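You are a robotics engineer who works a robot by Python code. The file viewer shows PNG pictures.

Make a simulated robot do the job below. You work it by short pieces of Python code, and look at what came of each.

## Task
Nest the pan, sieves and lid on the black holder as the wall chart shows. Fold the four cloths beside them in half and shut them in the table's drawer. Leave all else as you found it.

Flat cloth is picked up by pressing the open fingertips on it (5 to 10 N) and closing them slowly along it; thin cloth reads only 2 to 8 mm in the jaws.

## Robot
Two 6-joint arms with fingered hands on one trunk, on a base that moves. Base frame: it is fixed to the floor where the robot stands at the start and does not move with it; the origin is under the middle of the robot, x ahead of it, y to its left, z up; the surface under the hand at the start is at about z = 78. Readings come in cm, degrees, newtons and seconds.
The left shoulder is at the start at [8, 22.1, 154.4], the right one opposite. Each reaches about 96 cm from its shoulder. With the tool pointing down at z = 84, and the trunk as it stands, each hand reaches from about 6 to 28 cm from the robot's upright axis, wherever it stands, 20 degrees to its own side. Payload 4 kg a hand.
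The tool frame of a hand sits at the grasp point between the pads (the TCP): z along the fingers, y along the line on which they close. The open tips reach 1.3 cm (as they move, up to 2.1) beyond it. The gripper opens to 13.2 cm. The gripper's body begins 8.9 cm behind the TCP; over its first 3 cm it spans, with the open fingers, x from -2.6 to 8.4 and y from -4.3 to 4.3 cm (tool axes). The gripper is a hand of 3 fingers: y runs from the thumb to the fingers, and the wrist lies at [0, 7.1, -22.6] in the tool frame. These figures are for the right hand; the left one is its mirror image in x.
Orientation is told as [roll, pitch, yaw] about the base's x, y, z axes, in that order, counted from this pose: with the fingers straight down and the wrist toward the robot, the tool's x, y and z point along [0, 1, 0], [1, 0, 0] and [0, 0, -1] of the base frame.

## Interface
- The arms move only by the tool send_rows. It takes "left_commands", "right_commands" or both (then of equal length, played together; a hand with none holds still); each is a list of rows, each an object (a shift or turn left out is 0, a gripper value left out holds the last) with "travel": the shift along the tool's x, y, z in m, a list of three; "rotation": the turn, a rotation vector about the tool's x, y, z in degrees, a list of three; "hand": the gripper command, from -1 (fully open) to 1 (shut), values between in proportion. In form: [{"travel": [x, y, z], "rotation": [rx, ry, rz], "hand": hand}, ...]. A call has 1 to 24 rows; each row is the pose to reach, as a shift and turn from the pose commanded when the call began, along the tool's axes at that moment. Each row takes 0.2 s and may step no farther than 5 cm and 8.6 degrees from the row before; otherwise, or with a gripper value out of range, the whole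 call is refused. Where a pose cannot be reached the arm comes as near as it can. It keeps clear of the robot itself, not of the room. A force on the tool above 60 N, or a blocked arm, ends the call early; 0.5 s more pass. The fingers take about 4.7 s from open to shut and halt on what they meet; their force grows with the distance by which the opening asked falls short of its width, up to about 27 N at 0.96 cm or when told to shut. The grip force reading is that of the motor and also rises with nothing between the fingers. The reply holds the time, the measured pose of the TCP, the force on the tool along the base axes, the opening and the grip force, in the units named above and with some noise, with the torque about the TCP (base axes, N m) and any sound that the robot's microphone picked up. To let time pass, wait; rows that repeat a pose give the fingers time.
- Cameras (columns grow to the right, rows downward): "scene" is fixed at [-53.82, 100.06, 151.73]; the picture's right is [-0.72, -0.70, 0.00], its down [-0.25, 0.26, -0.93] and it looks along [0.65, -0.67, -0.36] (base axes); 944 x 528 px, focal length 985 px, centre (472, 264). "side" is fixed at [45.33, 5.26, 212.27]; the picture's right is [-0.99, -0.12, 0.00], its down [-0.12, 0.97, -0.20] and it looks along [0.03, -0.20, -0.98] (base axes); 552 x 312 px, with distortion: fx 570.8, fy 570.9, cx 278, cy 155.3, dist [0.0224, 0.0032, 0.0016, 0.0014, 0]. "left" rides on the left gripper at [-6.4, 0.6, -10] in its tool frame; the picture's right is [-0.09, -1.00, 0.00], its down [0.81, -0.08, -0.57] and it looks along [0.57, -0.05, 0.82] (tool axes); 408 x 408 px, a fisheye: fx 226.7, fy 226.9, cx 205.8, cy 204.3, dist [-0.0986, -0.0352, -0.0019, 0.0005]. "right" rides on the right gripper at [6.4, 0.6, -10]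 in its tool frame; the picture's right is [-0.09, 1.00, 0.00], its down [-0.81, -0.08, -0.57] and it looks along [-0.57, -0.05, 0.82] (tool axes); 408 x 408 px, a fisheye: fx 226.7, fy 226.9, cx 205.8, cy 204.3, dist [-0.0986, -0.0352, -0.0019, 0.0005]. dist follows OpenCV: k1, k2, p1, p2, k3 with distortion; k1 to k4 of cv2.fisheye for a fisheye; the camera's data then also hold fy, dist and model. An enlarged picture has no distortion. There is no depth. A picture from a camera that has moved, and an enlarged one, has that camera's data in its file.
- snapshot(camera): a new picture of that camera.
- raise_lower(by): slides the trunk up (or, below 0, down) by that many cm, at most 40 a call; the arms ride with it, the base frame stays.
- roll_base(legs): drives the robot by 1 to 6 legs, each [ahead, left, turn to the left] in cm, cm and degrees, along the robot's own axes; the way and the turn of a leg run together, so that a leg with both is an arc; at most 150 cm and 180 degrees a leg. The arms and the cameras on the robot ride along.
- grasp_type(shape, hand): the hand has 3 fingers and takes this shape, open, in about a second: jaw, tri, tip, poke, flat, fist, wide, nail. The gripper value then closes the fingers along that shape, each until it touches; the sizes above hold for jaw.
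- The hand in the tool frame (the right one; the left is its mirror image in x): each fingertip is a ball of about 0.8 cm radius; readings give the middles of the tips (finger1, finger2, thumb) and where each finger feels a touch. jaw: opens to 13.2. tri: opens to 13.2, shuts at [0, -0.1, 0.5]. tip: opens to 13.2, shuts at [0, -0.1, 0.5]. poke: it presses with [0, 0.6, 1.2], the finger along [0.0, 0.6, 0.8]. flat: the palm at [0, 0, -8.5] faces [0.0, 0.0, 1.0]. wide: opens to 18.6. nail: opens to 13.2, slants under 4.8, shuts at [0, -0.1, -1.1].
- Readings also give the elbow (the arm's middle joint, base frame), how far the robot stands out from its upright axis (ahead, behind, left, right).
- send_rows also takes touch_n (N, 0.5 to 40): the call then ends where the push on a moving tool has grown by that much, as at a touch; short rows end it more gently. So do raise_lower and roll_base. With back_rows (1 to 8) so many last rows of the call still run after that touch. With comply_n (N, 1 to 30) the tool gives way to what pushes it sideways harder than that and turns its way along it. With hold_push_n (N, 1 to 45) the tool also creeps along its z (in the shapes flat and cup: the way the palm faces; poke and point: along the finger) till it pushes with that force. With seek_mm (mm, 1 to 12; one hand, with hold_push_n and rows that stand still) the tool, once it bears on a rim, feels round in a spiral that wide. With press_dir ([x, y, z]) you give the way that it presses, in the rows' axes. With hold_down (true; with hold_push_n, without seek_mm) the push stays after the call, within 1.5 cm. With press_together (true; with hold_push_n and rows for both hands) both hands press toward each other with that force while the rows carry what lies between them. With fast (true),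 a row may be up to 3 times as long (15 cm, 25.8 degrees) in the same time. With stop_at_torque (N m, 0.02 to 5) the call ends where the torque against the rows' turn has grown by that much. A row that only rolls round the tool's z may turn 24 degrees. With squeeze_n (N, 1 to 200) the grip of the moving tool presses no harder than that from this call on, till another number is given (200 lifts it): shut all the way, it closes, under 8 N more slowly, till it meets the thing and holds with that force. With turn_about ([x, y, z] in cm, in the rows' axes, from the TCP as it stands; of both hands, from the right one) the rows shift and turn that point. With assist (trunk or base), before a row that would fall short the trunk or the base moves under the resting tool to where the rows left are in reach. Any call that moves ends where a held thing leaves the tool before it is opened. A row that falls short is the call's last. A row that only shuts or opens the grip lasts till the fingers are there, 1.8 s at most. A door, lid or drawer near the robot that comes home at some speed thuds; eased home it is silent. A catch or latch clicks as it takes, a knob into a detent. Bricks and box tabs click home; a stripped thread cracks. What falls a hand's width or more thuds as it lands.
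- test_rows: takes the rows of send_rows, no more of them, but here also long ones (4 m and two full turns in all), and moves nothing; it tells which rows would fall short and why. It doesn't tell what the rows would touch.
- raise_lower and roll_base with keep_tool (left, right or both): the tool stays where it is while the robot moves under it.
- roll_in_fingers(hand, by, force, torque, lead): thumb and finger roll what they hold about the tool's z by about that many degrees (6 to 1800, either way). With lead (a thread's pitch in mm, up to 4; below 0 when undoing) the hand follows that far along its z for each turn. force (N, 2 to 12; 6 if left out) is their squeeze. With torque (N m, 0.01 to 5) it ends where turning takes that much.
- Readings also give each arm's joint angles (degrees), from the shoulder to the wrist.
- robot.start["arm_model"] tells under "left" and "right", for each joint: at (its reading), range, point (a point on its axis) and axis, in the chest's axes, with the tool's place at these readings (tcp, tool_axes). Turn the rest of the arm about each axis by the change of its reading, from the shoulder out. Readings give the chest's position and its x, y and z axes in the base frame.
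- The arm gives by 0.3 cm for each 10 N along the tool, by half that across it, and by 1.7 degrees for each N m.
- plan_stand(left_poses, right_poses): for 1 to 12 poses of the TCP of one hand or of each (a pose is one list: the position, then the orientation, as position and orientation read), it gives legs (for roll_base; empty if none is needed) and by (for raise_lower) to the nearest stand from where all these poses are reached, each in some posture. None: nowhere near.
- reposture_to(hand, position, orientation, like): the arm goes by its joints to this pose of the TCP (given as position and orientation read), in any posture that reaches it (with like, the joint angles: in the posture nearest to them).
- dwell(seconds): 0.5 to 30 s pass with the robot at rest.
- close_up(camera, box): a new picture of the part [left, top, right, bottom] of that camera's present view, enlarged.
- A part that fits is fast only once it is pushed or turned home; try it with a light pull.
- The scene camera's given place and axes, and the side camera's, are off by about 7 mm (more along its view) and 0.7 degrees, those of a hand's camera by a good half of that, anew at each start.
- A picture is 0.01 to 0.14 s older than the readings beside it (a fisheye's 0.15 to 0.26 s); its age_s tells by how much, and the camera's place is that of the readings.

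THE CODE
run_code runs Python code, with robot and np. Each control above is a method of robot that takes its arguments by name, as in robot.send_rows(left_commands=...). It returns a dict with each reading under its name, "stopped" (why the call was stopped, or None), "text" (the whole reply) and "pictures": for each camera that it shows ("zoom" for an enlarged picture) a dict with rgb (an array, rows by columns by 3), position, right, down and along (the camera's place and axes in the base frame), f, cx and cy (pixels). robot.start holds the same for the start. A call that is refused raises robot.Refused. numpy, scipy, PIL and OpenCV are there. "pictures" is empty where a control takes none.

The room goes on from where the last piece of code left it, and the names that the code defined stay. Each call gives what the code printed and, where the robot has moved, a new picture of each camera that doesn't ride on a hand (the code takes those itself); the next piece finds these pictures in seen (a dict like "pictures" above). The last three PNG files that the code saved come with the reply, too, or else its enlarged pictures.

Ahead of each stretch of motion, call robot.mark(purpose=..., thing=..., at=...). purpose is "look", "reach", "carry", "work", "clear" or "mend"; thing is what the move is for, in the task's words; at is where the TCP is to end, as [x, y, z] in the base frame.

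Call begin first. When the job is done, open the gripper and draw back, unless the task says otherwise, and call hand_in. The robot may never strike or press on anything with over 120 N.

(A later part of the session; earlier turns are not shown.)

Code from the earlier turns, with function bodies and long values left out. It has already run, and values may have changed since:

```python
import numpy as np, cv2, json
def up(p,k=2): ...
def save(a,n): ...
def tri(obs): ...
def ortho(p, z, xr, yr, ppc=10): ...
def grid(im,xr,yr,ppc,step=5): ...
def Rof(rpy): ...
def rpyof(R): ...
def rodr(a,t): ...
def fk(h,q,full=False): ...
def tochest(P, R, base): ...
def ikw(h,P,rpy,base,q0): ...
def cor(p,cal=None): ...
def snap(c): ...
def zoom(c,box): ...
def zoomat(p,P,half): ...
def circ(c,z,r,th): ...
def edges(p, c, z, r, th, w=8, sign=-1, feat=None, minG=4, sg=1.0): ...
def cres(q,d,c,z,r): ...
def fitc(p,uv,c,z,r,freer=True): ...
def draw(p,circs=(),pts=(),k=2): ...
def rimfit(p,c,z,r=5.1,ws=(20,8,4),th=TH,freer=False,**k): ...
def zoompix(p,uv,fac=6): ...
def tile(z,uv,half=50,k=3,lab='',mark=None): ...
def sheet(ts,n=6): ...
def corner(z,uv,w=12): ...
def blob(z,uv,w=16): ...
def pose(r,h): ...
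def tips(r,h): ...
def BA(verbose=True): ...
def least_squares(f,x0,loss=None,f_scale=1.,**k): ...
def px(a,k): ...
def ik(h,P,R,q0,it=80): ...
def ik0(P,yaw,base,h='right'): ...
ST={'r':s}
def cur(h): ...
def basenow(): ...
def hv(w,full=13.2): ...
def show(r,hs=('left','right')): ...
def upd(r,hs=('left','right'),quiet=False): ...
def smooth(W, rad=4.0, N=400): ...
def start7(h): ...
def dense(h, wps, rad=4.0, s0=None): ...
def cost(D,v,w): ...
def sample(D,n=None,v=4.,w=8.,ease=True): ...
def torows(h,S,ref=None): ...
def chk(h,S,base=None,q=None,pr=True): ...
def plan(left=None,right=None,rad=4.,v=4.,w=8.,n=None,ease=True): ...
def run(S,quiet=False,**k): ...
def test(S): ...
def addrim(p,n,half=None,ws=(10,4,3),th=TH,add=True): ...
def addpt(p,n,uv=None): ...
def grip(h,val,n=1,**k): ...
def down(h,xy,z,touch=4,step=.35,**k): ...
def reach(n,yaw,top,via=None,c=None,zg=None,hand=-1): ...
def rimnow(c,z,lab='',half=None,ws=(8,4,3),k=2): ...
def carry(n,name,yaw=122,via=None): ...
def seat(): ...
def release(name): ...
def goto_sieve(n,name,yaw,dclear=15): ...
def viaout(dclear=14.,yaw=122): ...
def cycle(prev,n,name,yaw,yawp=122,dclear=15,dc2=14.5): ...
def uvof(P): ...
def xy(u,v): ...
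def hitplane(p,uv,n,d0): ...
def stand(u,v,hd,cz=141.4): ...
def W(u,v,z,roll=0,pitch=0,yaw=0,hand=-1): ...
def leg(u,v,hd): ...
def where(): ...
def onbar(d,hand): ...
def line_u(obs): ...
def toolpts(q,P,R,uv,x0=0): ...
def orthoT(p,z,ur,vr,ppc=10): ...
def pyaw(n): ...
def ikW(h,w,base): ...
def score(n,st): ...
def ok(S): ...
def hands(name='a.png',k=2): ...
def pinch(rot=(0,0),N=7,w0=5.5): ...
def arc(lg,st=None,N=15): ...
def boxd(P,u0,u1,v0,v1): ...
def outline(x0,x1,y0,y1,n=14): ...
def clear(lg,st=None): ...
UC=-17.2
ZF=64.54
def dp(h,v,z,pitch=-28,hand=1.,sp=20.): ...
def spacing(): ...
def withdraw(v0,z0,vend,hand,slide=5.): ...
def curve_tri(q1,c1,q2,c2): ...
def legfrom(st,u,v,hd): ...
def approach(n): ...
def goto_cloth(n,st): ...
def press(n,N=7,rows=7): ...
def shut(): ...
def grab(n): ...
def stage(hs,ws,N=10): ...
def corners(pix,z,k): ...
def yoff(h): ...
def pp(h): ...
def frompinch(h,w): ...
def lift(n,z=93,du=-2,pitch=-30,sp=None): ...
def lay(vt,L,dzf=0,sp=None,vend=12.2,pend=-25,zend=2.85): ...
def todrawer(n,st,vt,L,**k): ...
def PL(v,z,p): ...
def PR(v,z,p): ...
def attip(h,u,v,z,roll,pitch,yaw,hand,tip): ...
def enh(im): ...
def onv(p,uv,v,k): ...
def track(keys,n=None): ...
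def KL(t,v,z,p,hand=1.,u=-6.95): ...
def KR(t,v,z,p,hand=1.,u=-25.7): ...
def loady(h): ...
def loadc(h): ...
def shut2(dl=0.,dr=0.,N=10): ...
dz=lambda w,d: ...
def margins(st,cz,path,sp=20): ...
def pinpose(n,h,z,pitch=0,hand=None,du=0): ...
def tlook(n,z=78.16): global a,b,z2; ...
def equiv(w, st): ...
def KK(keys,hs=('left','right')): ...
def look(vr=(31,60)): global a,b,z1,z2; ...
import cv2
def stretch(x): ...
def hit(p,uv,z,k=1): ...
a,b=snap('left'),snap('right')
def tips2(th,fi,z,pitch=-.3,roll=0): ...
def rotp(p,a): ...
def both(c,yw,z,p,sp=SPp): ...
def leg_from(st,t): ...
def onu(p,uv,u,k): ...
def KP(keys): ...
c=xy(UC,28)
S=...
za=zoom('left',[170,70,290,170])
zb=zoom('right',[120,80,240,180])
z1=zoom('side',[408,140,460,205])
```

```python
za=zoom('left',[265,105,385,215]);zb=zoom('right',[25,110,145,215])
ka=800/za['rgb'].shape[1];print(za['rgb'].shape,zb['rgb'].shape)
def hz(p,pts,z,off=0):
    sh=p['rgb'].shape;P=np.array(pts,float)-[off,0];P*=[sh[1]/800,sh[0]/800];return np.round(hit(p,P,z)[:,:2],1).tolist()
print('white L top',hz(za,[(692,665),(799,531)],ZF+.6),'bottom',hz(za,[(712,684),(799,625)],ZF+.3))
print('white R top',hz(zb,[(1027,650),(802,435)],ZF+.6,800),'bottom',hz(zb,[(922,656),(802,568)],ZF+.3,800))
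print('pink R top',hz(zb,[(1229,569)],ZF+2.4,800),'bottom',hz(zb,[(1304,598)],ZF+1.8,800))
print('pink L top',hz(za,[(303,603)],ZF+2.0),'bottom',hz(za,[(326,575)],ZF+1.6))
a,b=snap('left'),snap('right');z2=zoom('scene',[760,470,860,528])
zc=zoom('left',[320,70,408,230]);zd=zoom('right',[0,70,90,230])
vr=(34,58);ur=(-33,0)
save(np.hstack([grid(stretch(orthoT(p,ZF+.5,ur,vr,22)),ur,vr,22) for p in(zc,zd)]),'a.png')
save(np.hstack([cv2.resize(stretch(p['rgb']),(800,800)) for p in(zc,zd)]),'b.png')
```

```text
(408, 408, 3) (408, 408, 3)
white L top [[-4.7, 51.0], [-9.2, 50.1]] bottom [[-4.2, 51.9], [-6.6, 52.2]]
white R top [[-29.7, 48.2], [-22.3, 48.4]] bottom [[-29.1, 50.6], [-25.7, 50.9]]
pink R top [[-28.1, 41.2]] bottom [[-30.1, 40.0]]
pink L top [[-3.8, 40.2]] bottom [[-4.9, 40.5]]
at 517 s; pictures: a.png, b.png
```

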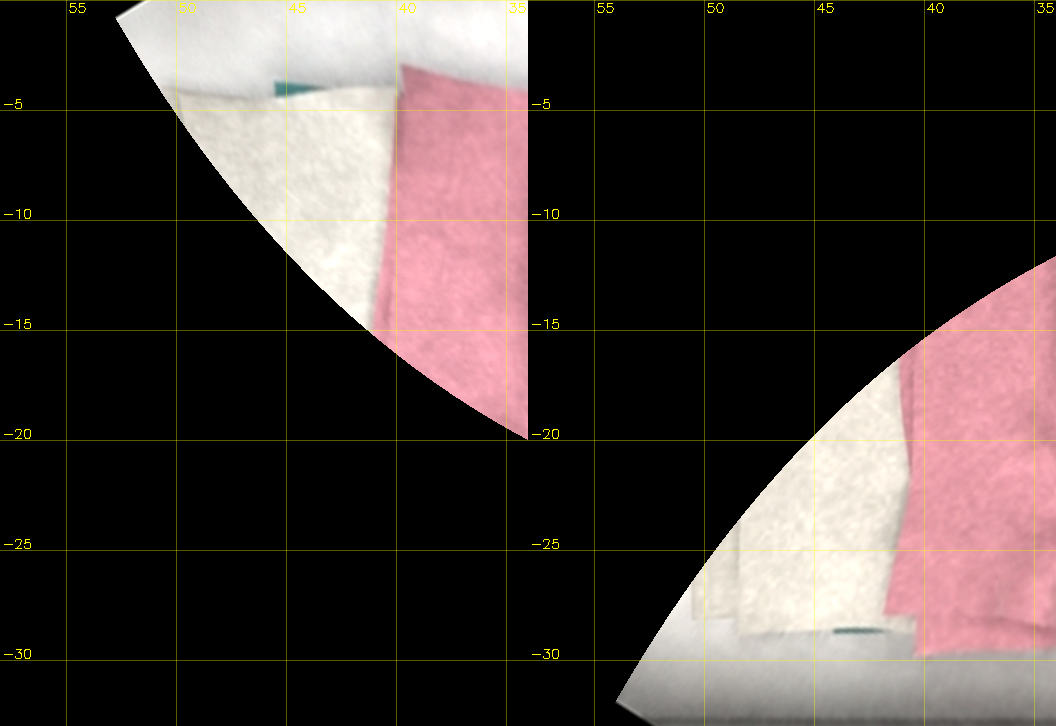

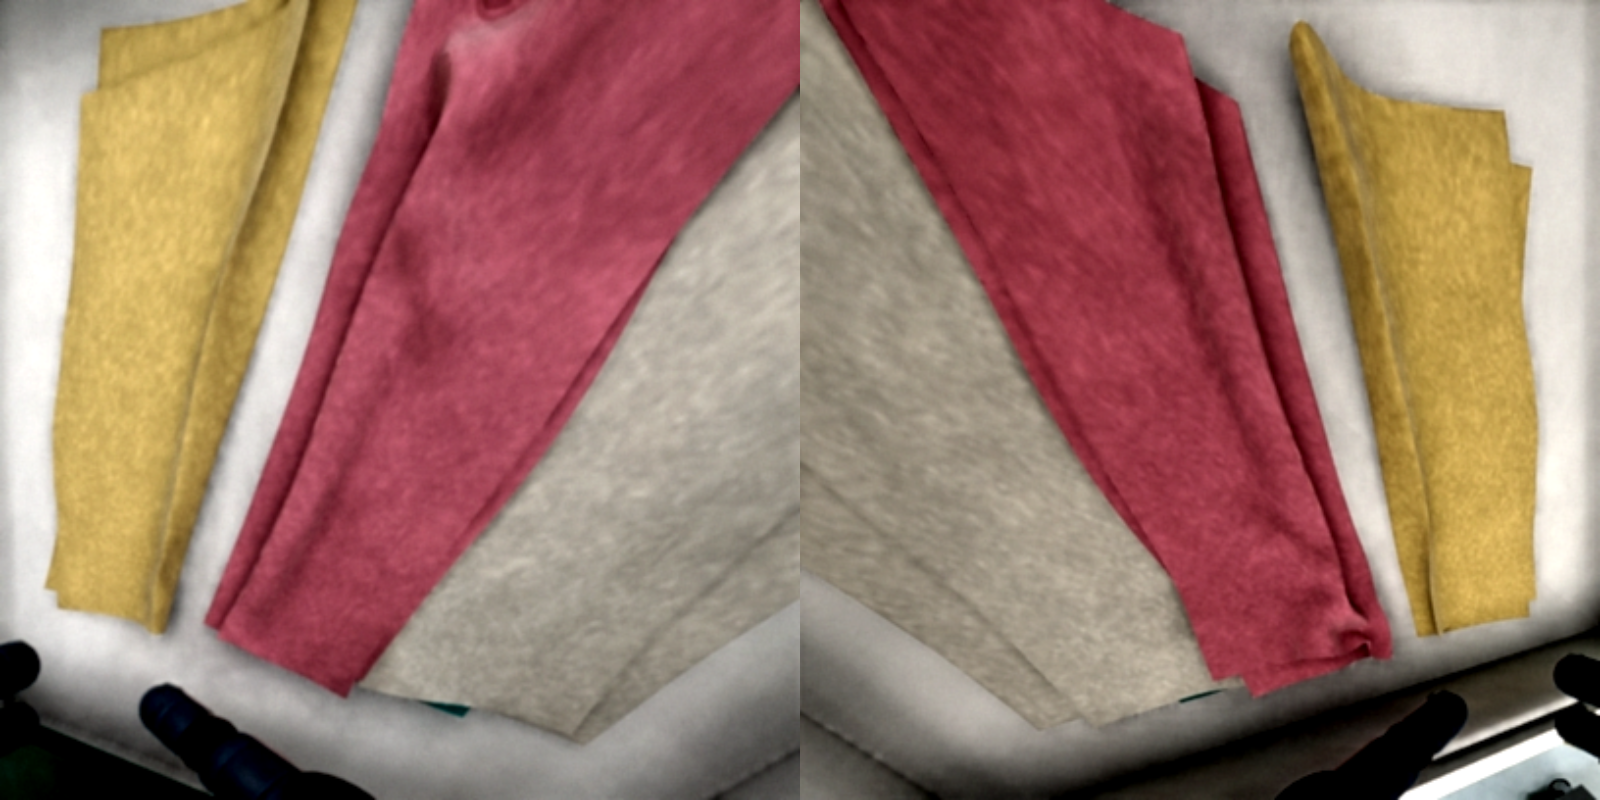

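```python
print(robot.start['arm_model']['right'].keys() if hasattr(robot.start['arm_model']['right'],'keys') else None)
am=robot.start['arm_model']['right'];print({k:(v if k in('tcp',) else None) for k,v in am.items()});print([ (j['at'],j['range']) for j in am['joints']] if 'joints' in am else am)
st=(-18.54,62.47,-88.2)
def hp(u,v=27.3,p=-50,yw=0,back=0,hand=None):
    w=np.array(W(u,v,68.15,0,p,yw,hv(3.4) if hand is None else hand));w[:3]+=Rof(w[3:6])[:,2]*(.4-back);return w
for cz in(150,147,144):
  for p in(-50,-60,-40):
    for v in(27.3,30.5):
        q=np.array(ST['r']['right_joint angles'],float);o=[]
        w0=start7('right');w1=hp(-39.4,v,p,back=6.5);w1[5]+=360*np.round((w0[5]-w1[5])/360)
        for f in np.linspace(.1,1,10): 
            w=w0+(w1-w0)*f;q,e,m=ikw('right',w[:3],w[3:6],stand(*st,cz),q)
        for u in(-39.4,-30,-21,-12,-3.15):
            w=hp(u,v,p);q,e,m=ikw('right',w[:3],w[3:6],stand(*st,cz),q);o.append((int(q[3]),int(m)) if e<.1 else 'x')
        print(cz,p,v,o,q.round())
```

```text
dict_keys(['at', 'range', 'point', 'axis', 'slides', 'tcp', 'tool_axes'])
{'at': None, 'range': None, 'point': None, 'axis': None, 'slides': None, 'tcp': [35.56, -40.86, -69.1], 'tool_axes': None}
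{'at': [28.48, 4.05, 0.0, 76.25, -19.81, -115.19, -31.36], 'range': [[-107.0, 107.0], [-66.0, 124.0], [0.0, 0.0], [2.0, 147.0], [-164.0, 164.0], [-115.0, 115.0], [-172.0, 172.0]], 'point': [[7.71, -21.92, 10.41], [7.73, -21.93, 0.05], [8.45, -22.32, -11.17], [13.45, -25.04, -37.07], [22.38, -29.88, -42.64], [42.54, -40.82, -46.51], [38.06, -40.83, -51.89]], 'axis': [[0.0018, -0.001, -1.0], [-0.4769, -0.879, 0.0], [0.0, 0.0, 0.0], [-0.4769, -0.879, 0.0], [0.8667, -0.4702, -0.1665], [-0.3991, -0.8539, 0.3342], [-0.6397, -0.0018, -0.7686]], 'slides': [False, False, False, False, False, False, False], 'tcp': [35.56, -40.86, -69.1], 'tool_axes': [[-0.0012, 1.0, -0.0014], [1.0, 0.0012, 0.004], [0.004, -0.0014, -1.0]]}
150 -50 27.3 [(47, 45), (51, 49), (50, 48), (42, 40), (17, 15)] [-41.  22.   0.  17.  14. -33. -58.]
150 -50 30.5 [(52, 48), (57, 55), (56, 54), (49, 47), (32, 30)] [-45.  13.   0.  33.  11. -39. -52.]
150 -60 27.3 [(25, 23), (38, 36), (39, 37), (31, 29), 'x'] [-37.  25.   0.   5.  39. -23. -86.]
150 -60 30.5 [(36, 34), (45, 43), (46, 44), (40, 38), (16, 14)] [-40.  18.   0.  16.  36. -25. -80.]
150 -40 27.3 [(57, 55), (59, 57), (56, 54), (47, 45), (23, 21)] [-45.  22.   0.  23.   0. -45. -44.]
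150 -40 30.5 [(62, 58), (64, 56), (61, 59), (52, 50), (35, 33)] [-48.  14.   0.  35.   0. -50. -40.]
147 -50 27.3 [(59, 53), (63, 56), (62, 59), (56, 54), (43, 41)] [-41.  11.   0.  43.  10. -48. -54.]
147 -50 30.5 [(64, 50), (67, 55), (66, 56), (61, 59), (49, 47)] [-44.   6.   0.  50.   9. -49. -49.]
147 -60 27.3 [(46, 41), (53, 51), (54, 52), (49, 47), (36, 34)] [-37.  12.   0.  36.  26. -38. -71.]
147 -60 30.5 [(52, 39), (58, 55), (59, 57), (54, 52), (43, 41)] [-40.   6.   0.  44.  24. -39. -65.]
147 -40 27.3 [(67, 53), (69, 53), (66, 53), (58, 54), (44, 42)] [-45.  13.   0.  44.   0. -57. -44.]
147 -40 30.5 [(71, 53), (73, 53), (70, 53), (63, 53), (50, 48)] [-48.   8.   0.  51.   0. -59. -40.]
144 -50 27.3 [(69, 46), (72, 50), (71, 53), (66, 56), (55, 53)] [-41.   6.   0.  56.   9. -56. -52.]
144 -50 30.5 [(73, 46), (76, 50), (75, 53), (70, 56), (60, 58)] [-44.   2.   0.  61.   8. -56. -48.]
144 -60 27.3 [(58, 44), (64, 50), (64, 56), (60, 58), (51, 49)] [-37.   6.   0.  51.  22. -46. -65.]
144 -60 30.5 [(63, 41), (68, 50), (69, 55), (65, 59), (56, 54)] [-40.   1.   0.  57.  21. -46. -61.]
144 -40 27.3 [(76, 47), (77, 47), (75, 47), (68, 47), (56, 49)] [-45.   9.   0.  56.   0. -65. -44.]
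144 -40 30.5 [(80, 48), (81, 48), (79, 48), (72, 47), (61, 48)] [-48.   5.   0.  61.   0. -66. -40.]
at 517 s; pictures: none, as the robot has not moved
```

```python
VH,PH=30.4,-45
pre=hp(-39.4,VH,PH,back=6.5);g=hp(-39.4,VH,PH)
robot.mark(purpose='reach',thing='drawer handle',at=[float(x) for x in g[:3]])
wr=[W(-41,30,83,0,-34,-38,hv(3.4)),W(-44.5,VH,77.5,0,-42,-8,hv(3.4)),pre]
wl=[W(-8,49,85,0,-22,-90,hv(9))]
S=plan(left=wl,right=wr,v=3,w=7,rad=4)
for h in S: chk(h,S[h])
print(np.round(uvof(S['right'][:,:3]),1).tolist())
if ok(S):
    r=run(S);where();a,b=hands()
    zc=zoom('left',[130,0,330,200]);ur=(-33,0);vr=(28,57)
    save(grid(stretch(orthoT(a,ZF+.5,ur,vr,22)),ur,vr,22),'b.png');save(cv2.resize(stretch(zc['rgb']),(900,900)),'c.png')
```

```text
left margins [20, 20, 20, 20, 21, 21, 21, 22, 22, 23, 24, 25, 27, 28, 28] [-72. -38.   0. 118.  17. -87.  68.]
right margins [21, 22, 23, 24, 26, 28, 30, 32, 35, 37, 39, 41, 44, 47, 48] [  34.   -7.    0.   70.    5.  -66. -124.]
[[-27.5, 28.6, 82.6], [-29.4, 28.8, 82.7], [-31.3, 29.0, 82.7], [-33.1, 29.2, 82.8], [-35.0, 29.4, 82.8], [-36.9, 29.6, 82.9], [-38.7, 29.8, 82.8], [-40.2, 29.9, 82.4], [-41.4, 30.1, 81.7], [-42.4, 30.2, 80.7], [-43.2, 30.2, 79.5], [-43.8, 30.3, 78.1], [-44.2, 30.4, 76.1], [-43.9, 30.4, 73.6], [-43.7, 30.4, 72.5]]
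right hand would fall short: row 8, 9, 10, 11, 12, 13, 14, 15 (row 8: the arm would meet the robot's body; short by 0.4 cm and 2.0 degrees; another posture of the arm reaches the last pose; with assist the robot looks for a place from which the rows are in reach)
left fingertips at the last pose, as now bent (base frame): [[5.7, -12.3, 85.4], [8.1, -12.5, 85.4], [7.3, -7.6, 83.6]]
right fingertips at the last pose, as now bent (base frame): [[-27.9, -24.4, 73.9], [-28.1, -26.7, 73.9], [-31.7, -25.2, 70.4]]
at 517 s; pictures: scene, side
```

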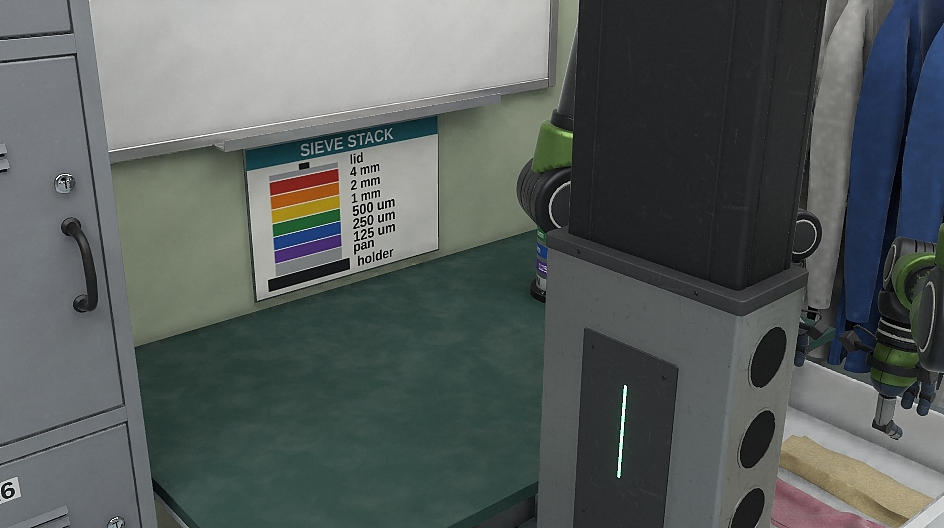

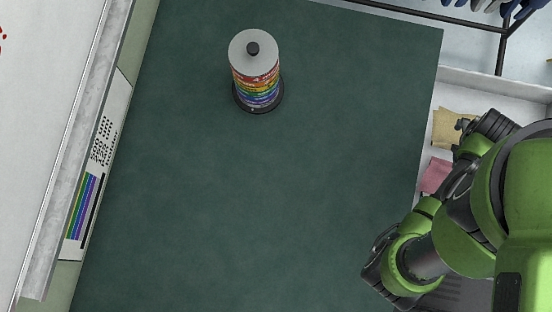

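```python
def tr(S):
    t=robot.test_rows(**{h+'_commands':torows(h,x[:24]) for h,x in S.items()})['text'].split('\n')[0];return t[:150]
wl=[W(-8,44,85,0,-24,-90,hv(9))]
for vm,VH,PH,back in((23,30.4,-45,6.5),(23,28.5,-45,5),(22,27.3,-45,5),(23,29.5,-50,5),(23,30.4,-50,4.5)):
    pre=hp(-39.4,VH,PH,back=back);g=hp(-39.4,VH,PH)
    wr=[W(-39,vm,81,0,-32,-48,hv(3.4)),W(-44.3,vm+2,76.5,0,PH+4,-10,hv(3.4)),pre,g]
    S=plan(left=wl,right=wr,v=3,w=7,rad=3);q=chk('right',S['right'],pr=False);print(vm,VH,PH,back,len(S['right']),q.round(),tr(S))
```

```text
23 30.4 -45 6.5 17 [  25.   -5.    0.   58.    6.  -55. -116.] every row is in reach
23 28.5 -45 5 17 [  23.   -2.    0.   55.    6.  -55. -115.] every row is in reach
22 27.3 -45 5 17 [  22.   -0.    0.   53.    6.  -55. -114.] every row is in reach
23 29.5 -50 5 17 [  27.   -1.    0.   51.   11.  -55. -122.] every row is in reach
23 30.4 -50 4.5 17 [  28.   -2.    0.   53.   11.  -56. -123.] every row is in reach
at 517 s; pictures: scene, side
```

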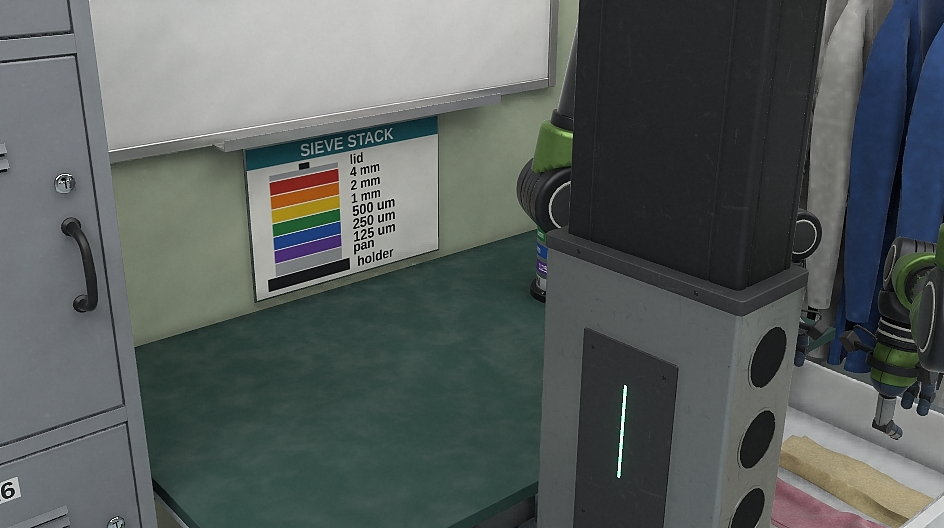

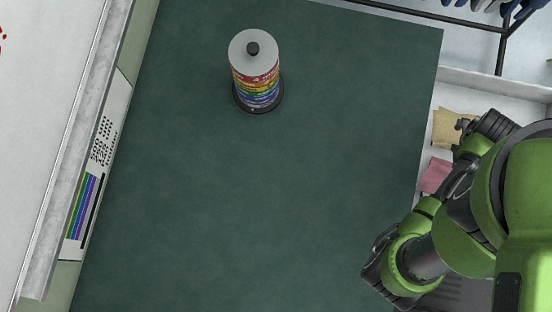

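```python
VH,PH,vm=30.4,-45,23.5
pre=hp(-39.4,VH,PH,back=6.5);g=hp(-39.4,VH,PH)
wr=[W(-39,vm,81.3,0,-32,-48,hv(3.4)),W(-44.3,vm+2.5,76.5,0,PH+4,-10,hv(3.4)),pre]
wl=[W(-6,50,86,0,-22,-90,-1)]
S=plan(left=wl,right=wr,v=3,w=7,rad=3)
print(np.round(uvof(S['right'][:,:3]),1).tolist())
T={'right':np.vstack([S['right'],g,hp(-30,VH,PH),hp(-20,VH,PH),hp(-10,VH,PH),hp(-3,VH,PH),hp(-3,VH,PH,back=8)]),'left':np.vstack([S['left']]+[S['left'][-1]]*6)}
t=tr(T);print(len(T['right']),t)
if 'fall short' not in t:
    robot.mark(purpose='reach',thing='drawer handle',at=[float(x) for x in g[:3]])
    r=run(S);where();a,b=hands()
    zc=zoom('left',[130,0,330,200]);ur=(-33,0);vr=(28,57)
    save(grid(stretch(orthoT(a,ZF+.5,ur,vr,22)),ur,vr,22),'b.png');save(cv2.resize(stretch(zc['rgb']),(900,900)),'c.png')
```

```text
[[-27.4, 28.2, 82.5], [-29.0, 27.5, 82.3], [-30.7, 26.8, 82.1], [-32.3, 26.2, 82.0], [-34.0, 25.5, 81.8], [-35.6, 24.8, 81.6], [-37.2, 24.3, 81.4], [-38.5, 24.0, 81.0], [-39.6, 24.1, 80.5], [-40.5, 24.2, 79.9], [-41.3, 24.6, 79.3], [-42.0, 24.9, 78.6], [-42.8, 25.3, 77.8], [-43.4, 25.9, 77.0], [-43.9, 26.7, 76.0], [-44.0, 28.2, 74.5], [-43.8, 29.7, 73.1], [-43.7, 30.4, 72.5]]
24 every row is in reach
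t 520.9 stop=None
 l [9.19, -9.03, 86.03] [-0.3, -22.1, -94.8] F[-0.1, 0.0, 0.6] T[0.02, -0.04, 0.02] w13.18 g0.1 q[-74, -42, 0, 122, 17, -85, 70]
 r [-30.12, -25.43, 72.51] [-0.1, -44.9, -4.7] F[0.4, 1.2, 0.0] T[-0.18, 0.02, -0.12] w3.42 g0.1 q[33, -8, 0, 71, 5, -66, -124] 
  chest [-1.99, 4.39, 149.98] [-2.21, 4.49, -93.2] ["left joints allow a turn about the tool's z of: [50.0, -50.0]", "right joints allow a turn about the tool's z of: [90.0, -30.0]"]
base uv [-18.54  62.47] hd -88.2 | L [-6.02 49.99 86.03] R [-43.76  30.26  72.51]
at 521 s; pictures: scene, side, a.png, b.png, c.png
```

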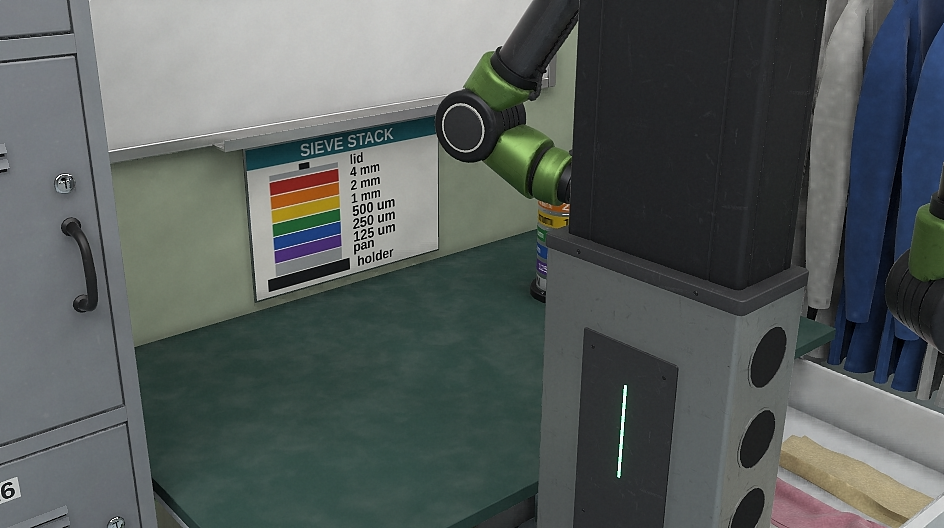

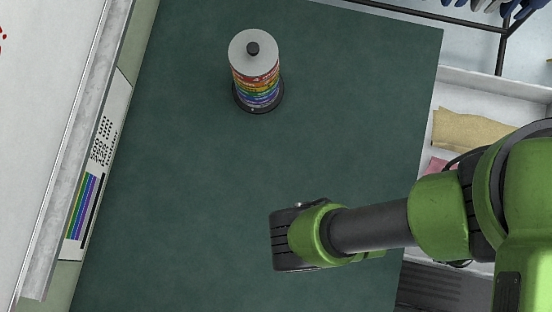

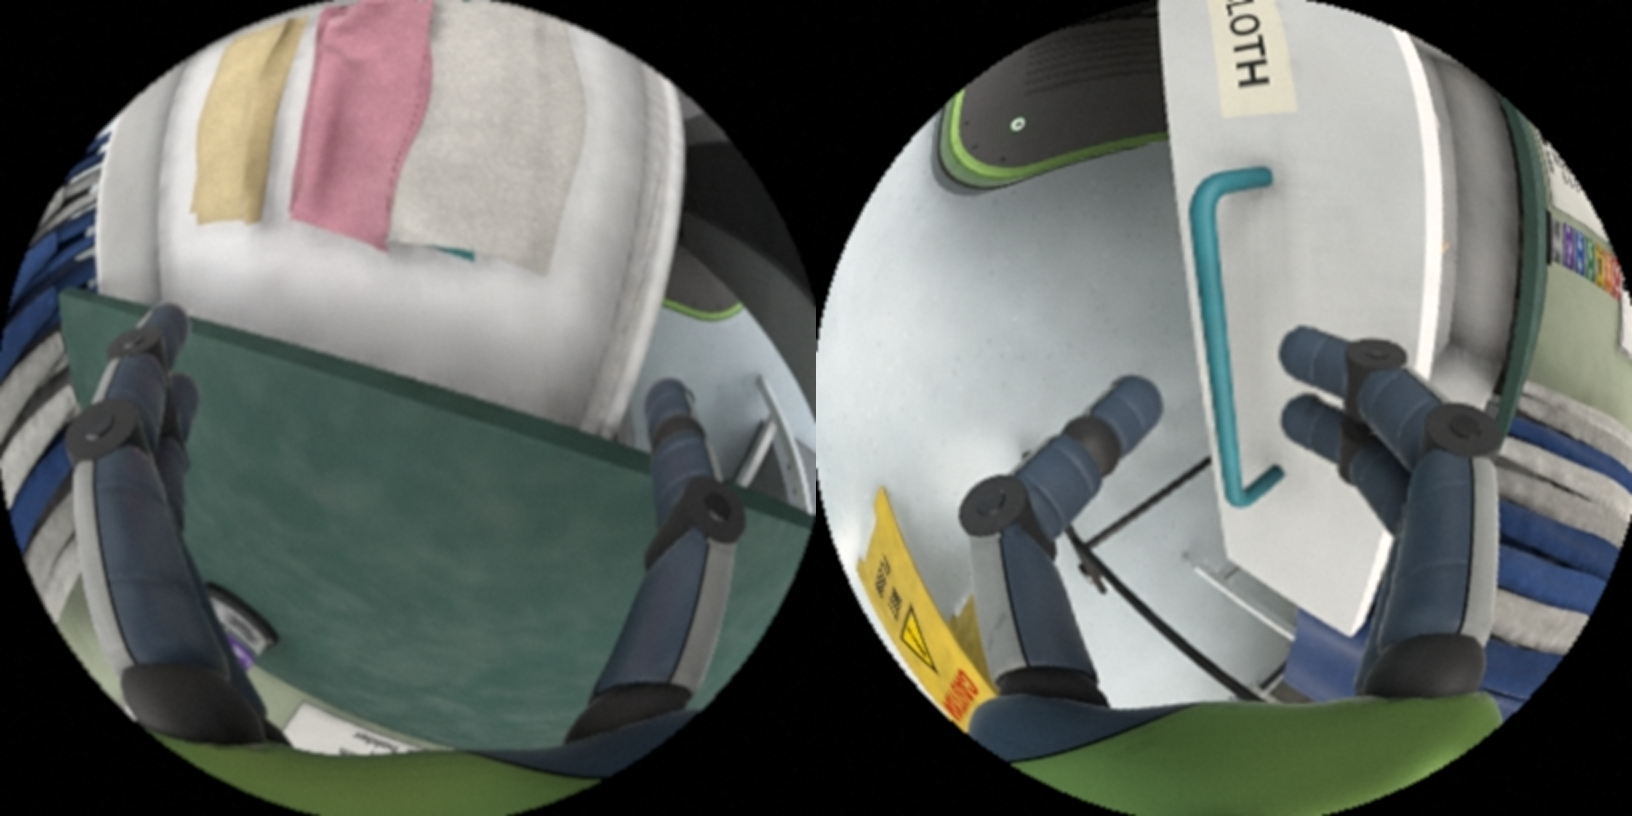

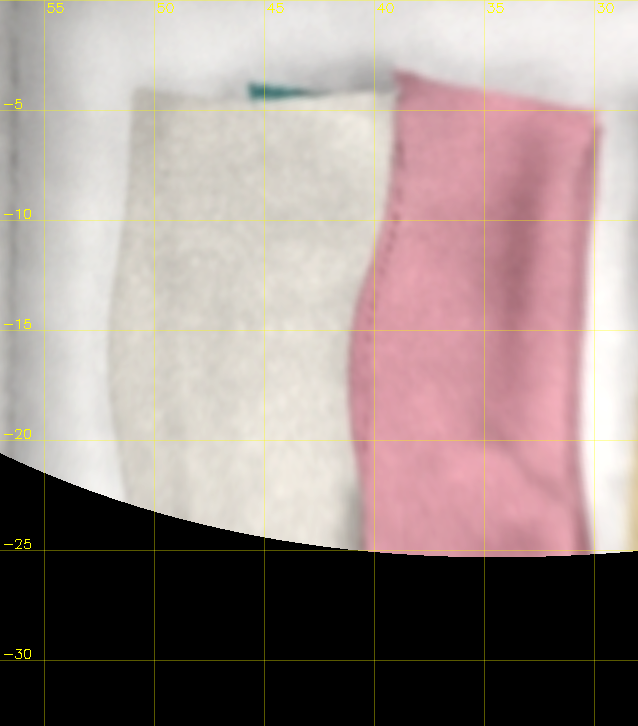

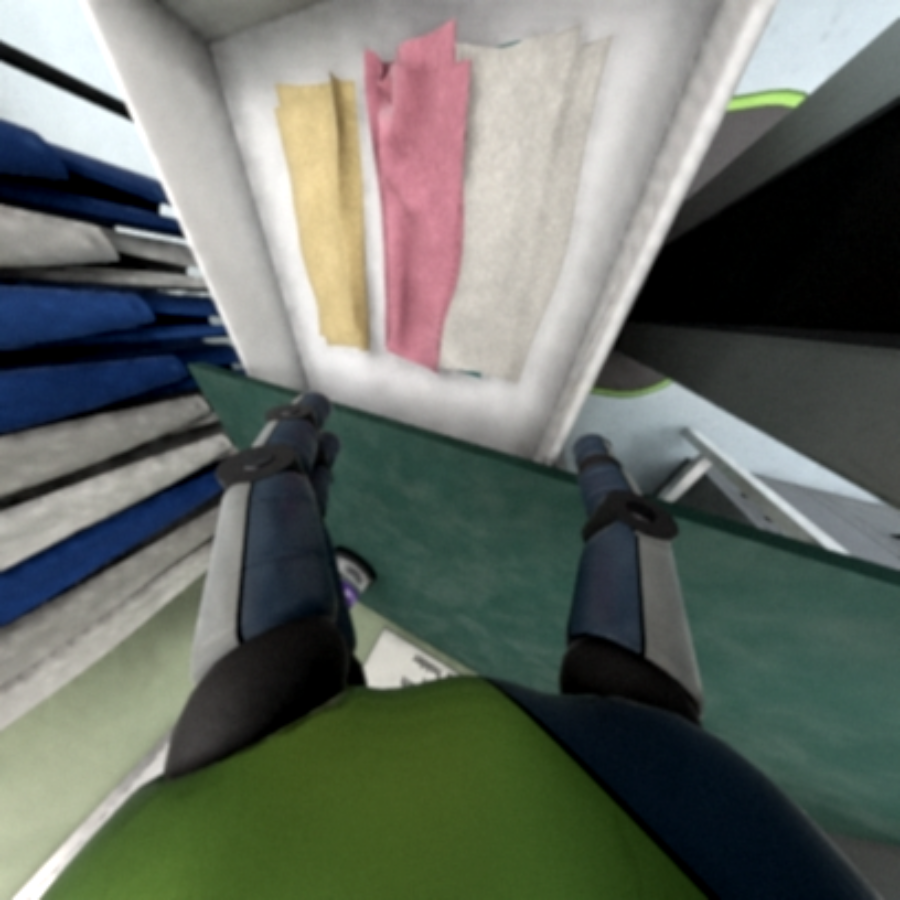

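```python
zc=zoom('left',[200,20,310,130]);zd=zoom('left',[200,0,300,60])
def st2(x,lo=150,hi=235): return np.clip((x.astype(float)-lo)/(hi-lo)*255,0,255).astype(np.uint8)
ur=(-33,0);vr=(28,57)
save(np.hstack([grid(st2(orthoT(p,ZF+.5,ur,vr,24),120,215),ur,vr,24) for p in(zc,zd)]),'a.png')
save(np.hstack([cv2.resize(st2(p['rgb'],120,215),(800,800)) for p in(zc,zd)]),'b.png')
print(np.round(hit(b,[(388,215),(402,340),(420,495)],68.15,2),2))
```

```text
[[-40.    33.87  68.15]
 [-39.99  28.85  68.15]
 [-39.96  20.29  68.15]]
at 521 s; pictures: a.png, b.png
```

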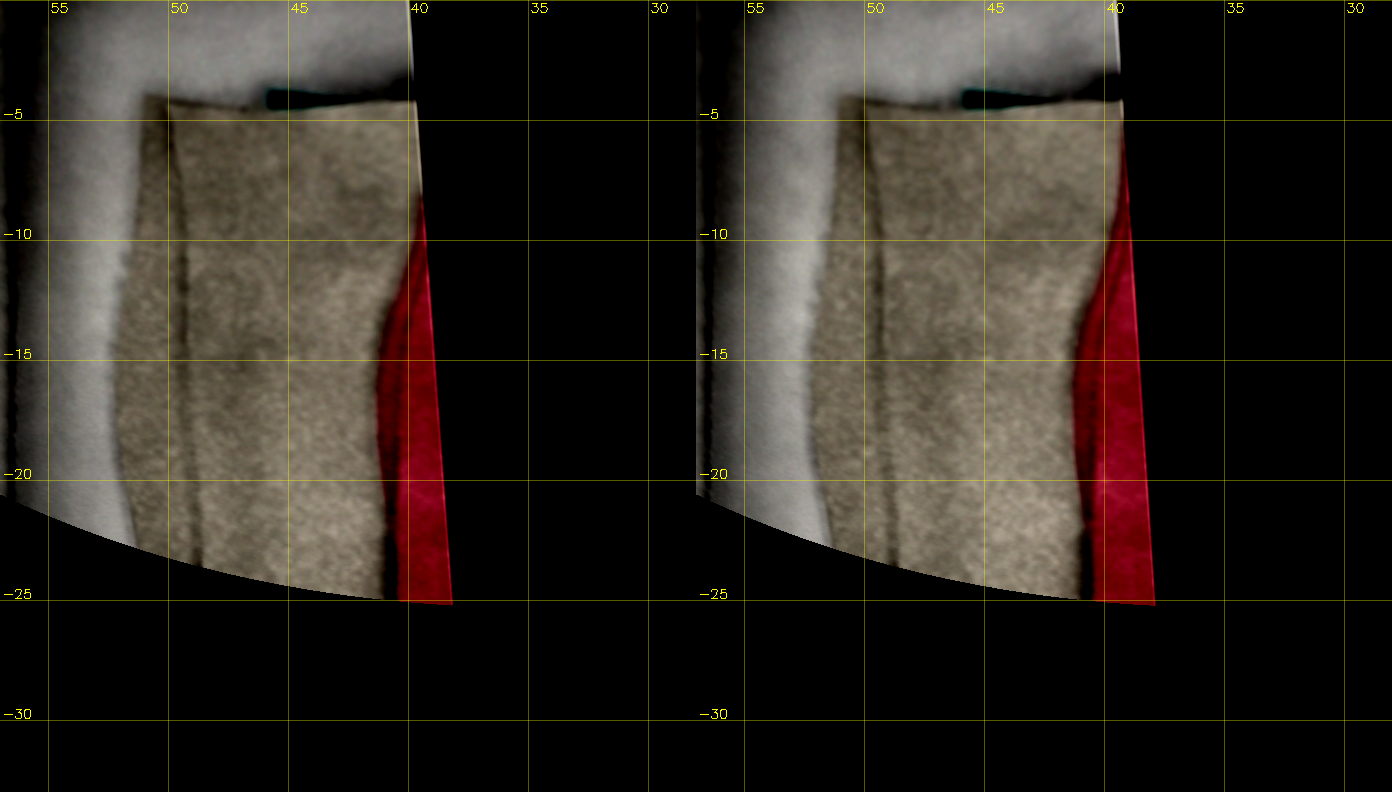

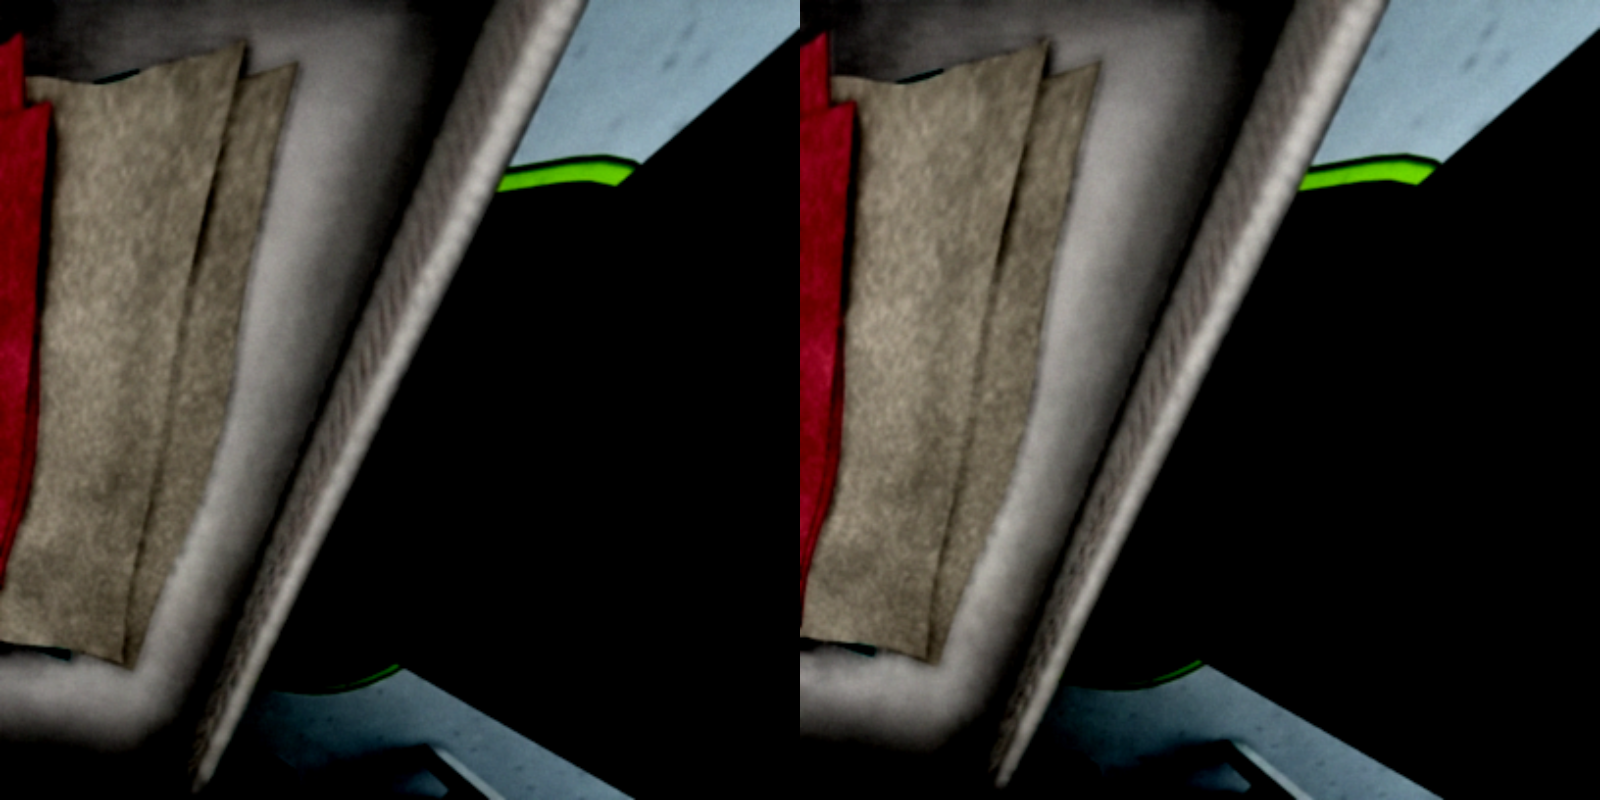

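```python
g=hp(-39.6,VH,PH)
S=plan(right=[g],v=1.4,w=5)
r=run(S,touch_n=8);where()
if not r['stopped']:
    r=grip('right',1.,2,squeeze_n=25);where();print(r.get('right_touch'))
b=snap('right');save(up(b,2),'a.png')
```

```text
t 524.0 stop=None
 r [-25.73, -25.62, 67.88] [-0.1, -44.9, -4.8] F[0.4, 0.8, -0.5] T[-0.13, -0.03, -0.08] w3.42 g0.1 q[25, -5, 0, 59, 6, -55, -117] 
  chest [-1.99, 4.39, 149.98] [-2.21, 4.49, -93.2] ["right joints allow a turn about the tool's z of: [60.0, -30.0]"]
base uv [-18.54  62.47] hd -88.2 | L [-5.99 49.94 86.  ] R [-39.37  30.45  67.88]
t 526.1 stop=None
 r [-25.55, -25.58, 67.57] [0.1, -45.0, -4.9] F[2.1, 0.8, -5.9] T[-0.19, 0.0, -0.12] w0.00 g25.1 q[25, -5, 0, 58, 6, -55, -117] 
  chest [-2.03, 4.26, 149.96] [-2.21, 4.48, -93.2] ['left_mean force: [0.27, 0.08, 0.77]', 'right_mean force: [0.47, 0.85, -1.22]', 'right_touch: [[0.91, 0.28, -0.21], [-0.95, 0.2, -0.18], [0.04, -0.19, -0.35]]', "right joints allow a turn about the tool's z of: [60.0, -30.0]"]
  tips [[1.14, 0.18, 0.26], [-1.23, 0.17, 0.3], [0.06, -0.43, 0.23]]
base uv [-18.54  62.46] hd -88.2 | L [-6.02 49.87 86.01] R [-39.2   30.5   67.57]
[[0.91, 0.28, -0.21], [-0.95, 0.2, -0.18], [0.04, -0.19, -0.35]]
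at 526 s; pictures: scene, side, a.png
```

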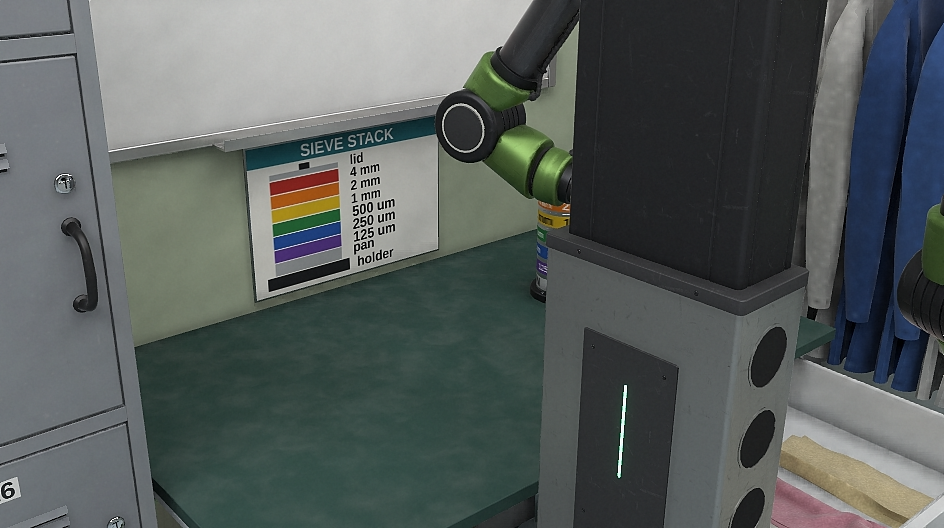

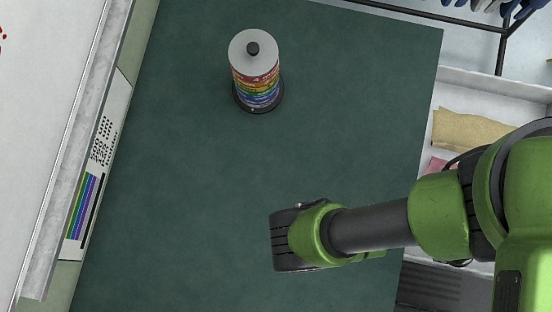

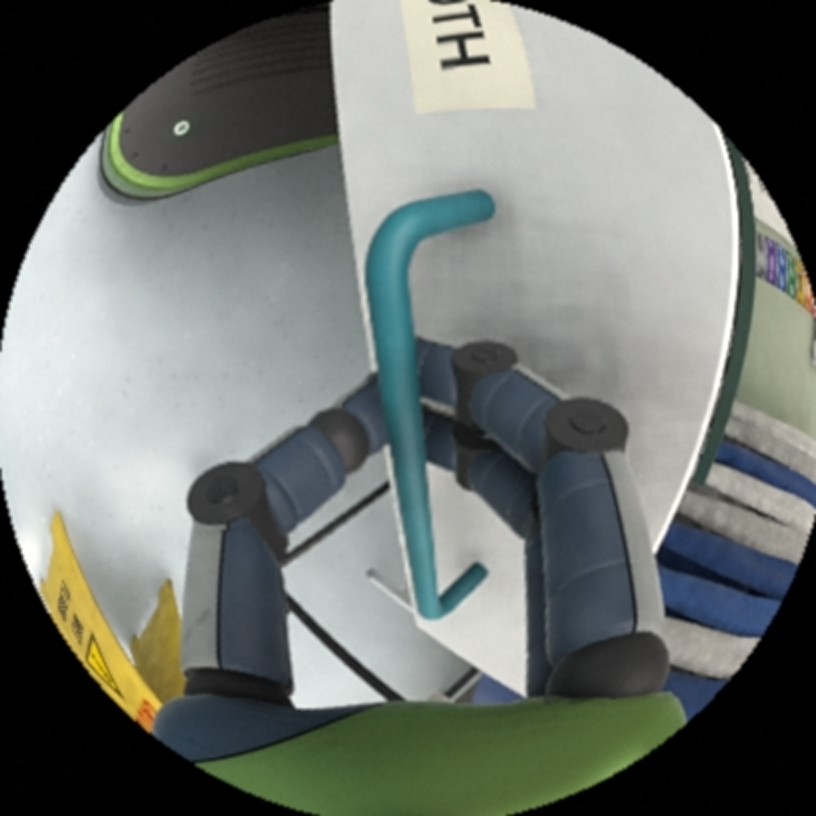

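```python
def dp(u,z=67.8,p=PH): return np.array(W(u,30.45,z,0,p,0,1.))
q=np.array(ST['r']['right_joint angles'],float)
for u in(-30,-20,-10,-5,-3,-1.5,0):
    w=dp(u);q,e,m=ikw('right',w[:3],w[3:6],basenow(),q);print(u,q.round(),round(e,2))
robot.mark(purpose='work',thing='drawer',at=[float(x) for x in dp(-1.5)[:3]])
f=np.linspace(0,1,25)[1:];s=f-np.sin(2*np.pi*f)/(2*np.pi)*.8
S={'right':np.array([dp(-39.2+x*32.2) for x in s])};print(np.round(np.diff(np.r_[0,s])*32.2,1))
if ok(S):
    r=run(S,comply_n=10);where();print(r['right_fingertips'],r.get('right_touch'));a,b=hands()
```

```text
-30 [  4.  -8.   0.  61.   6. -53. -96.] 0.0
-20 [-20.  -6.   0.  59.   6. -51. -72.] 0.0
-10 [-38.   3.   0.  50.   5. -49. -54.] 0.01
-5 [-44.   9.   0.  41.   5. -47. -47.] 0.0
-3 [-47.  13.   0.  36.   5. -45. -45.] 0.01
-1.5 [-48.  16.   0.  31.   5. -43. -44.] 0.01
0 [-50.  20.   0.  24.   5. -40. -42.] 0.01
[0.3 0.4 0.5 0.7 0.9 1.2 1.5 1.8 2.  2.2 2.3 2.4 2.4 2.3 2.2 2.  1.8 1.5 1.2 0.9 0.7 0.5 0.4 0.3]
every row is in reach
t 531.4 stop=None
 r [6.38, -28.36, 67.18] [0.2, -44.0, -4.8] F[-2.9, 0.0, -8.6] T[-0.18, -0.29, -0.06] w0.00 g25.2 q[-42, 7, 0, 42, 4, -47, -49] 
  chest [-1.91, 4.29, 149.97] [-2.21, 4.48, -93.2] ['right_touch: [-, -, [-0.03, -0.99, -1.82]]', "right joints allow a turn about the tool's z of: [40.0, -60.0]"]
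base uv [-18.54  62.46] hd -88.2 | L [-5.95 49.91 85.97] R [-7.15 30.49 67.18]
[[1.21, 0.09, 0.18], [-1.19, -0.03, 0.25], [0.07, -0.41, 0.11]] [None, None, [-0.03, -0.99, -1.82]]
at 531 s; pictures: scene, side, a.png
```

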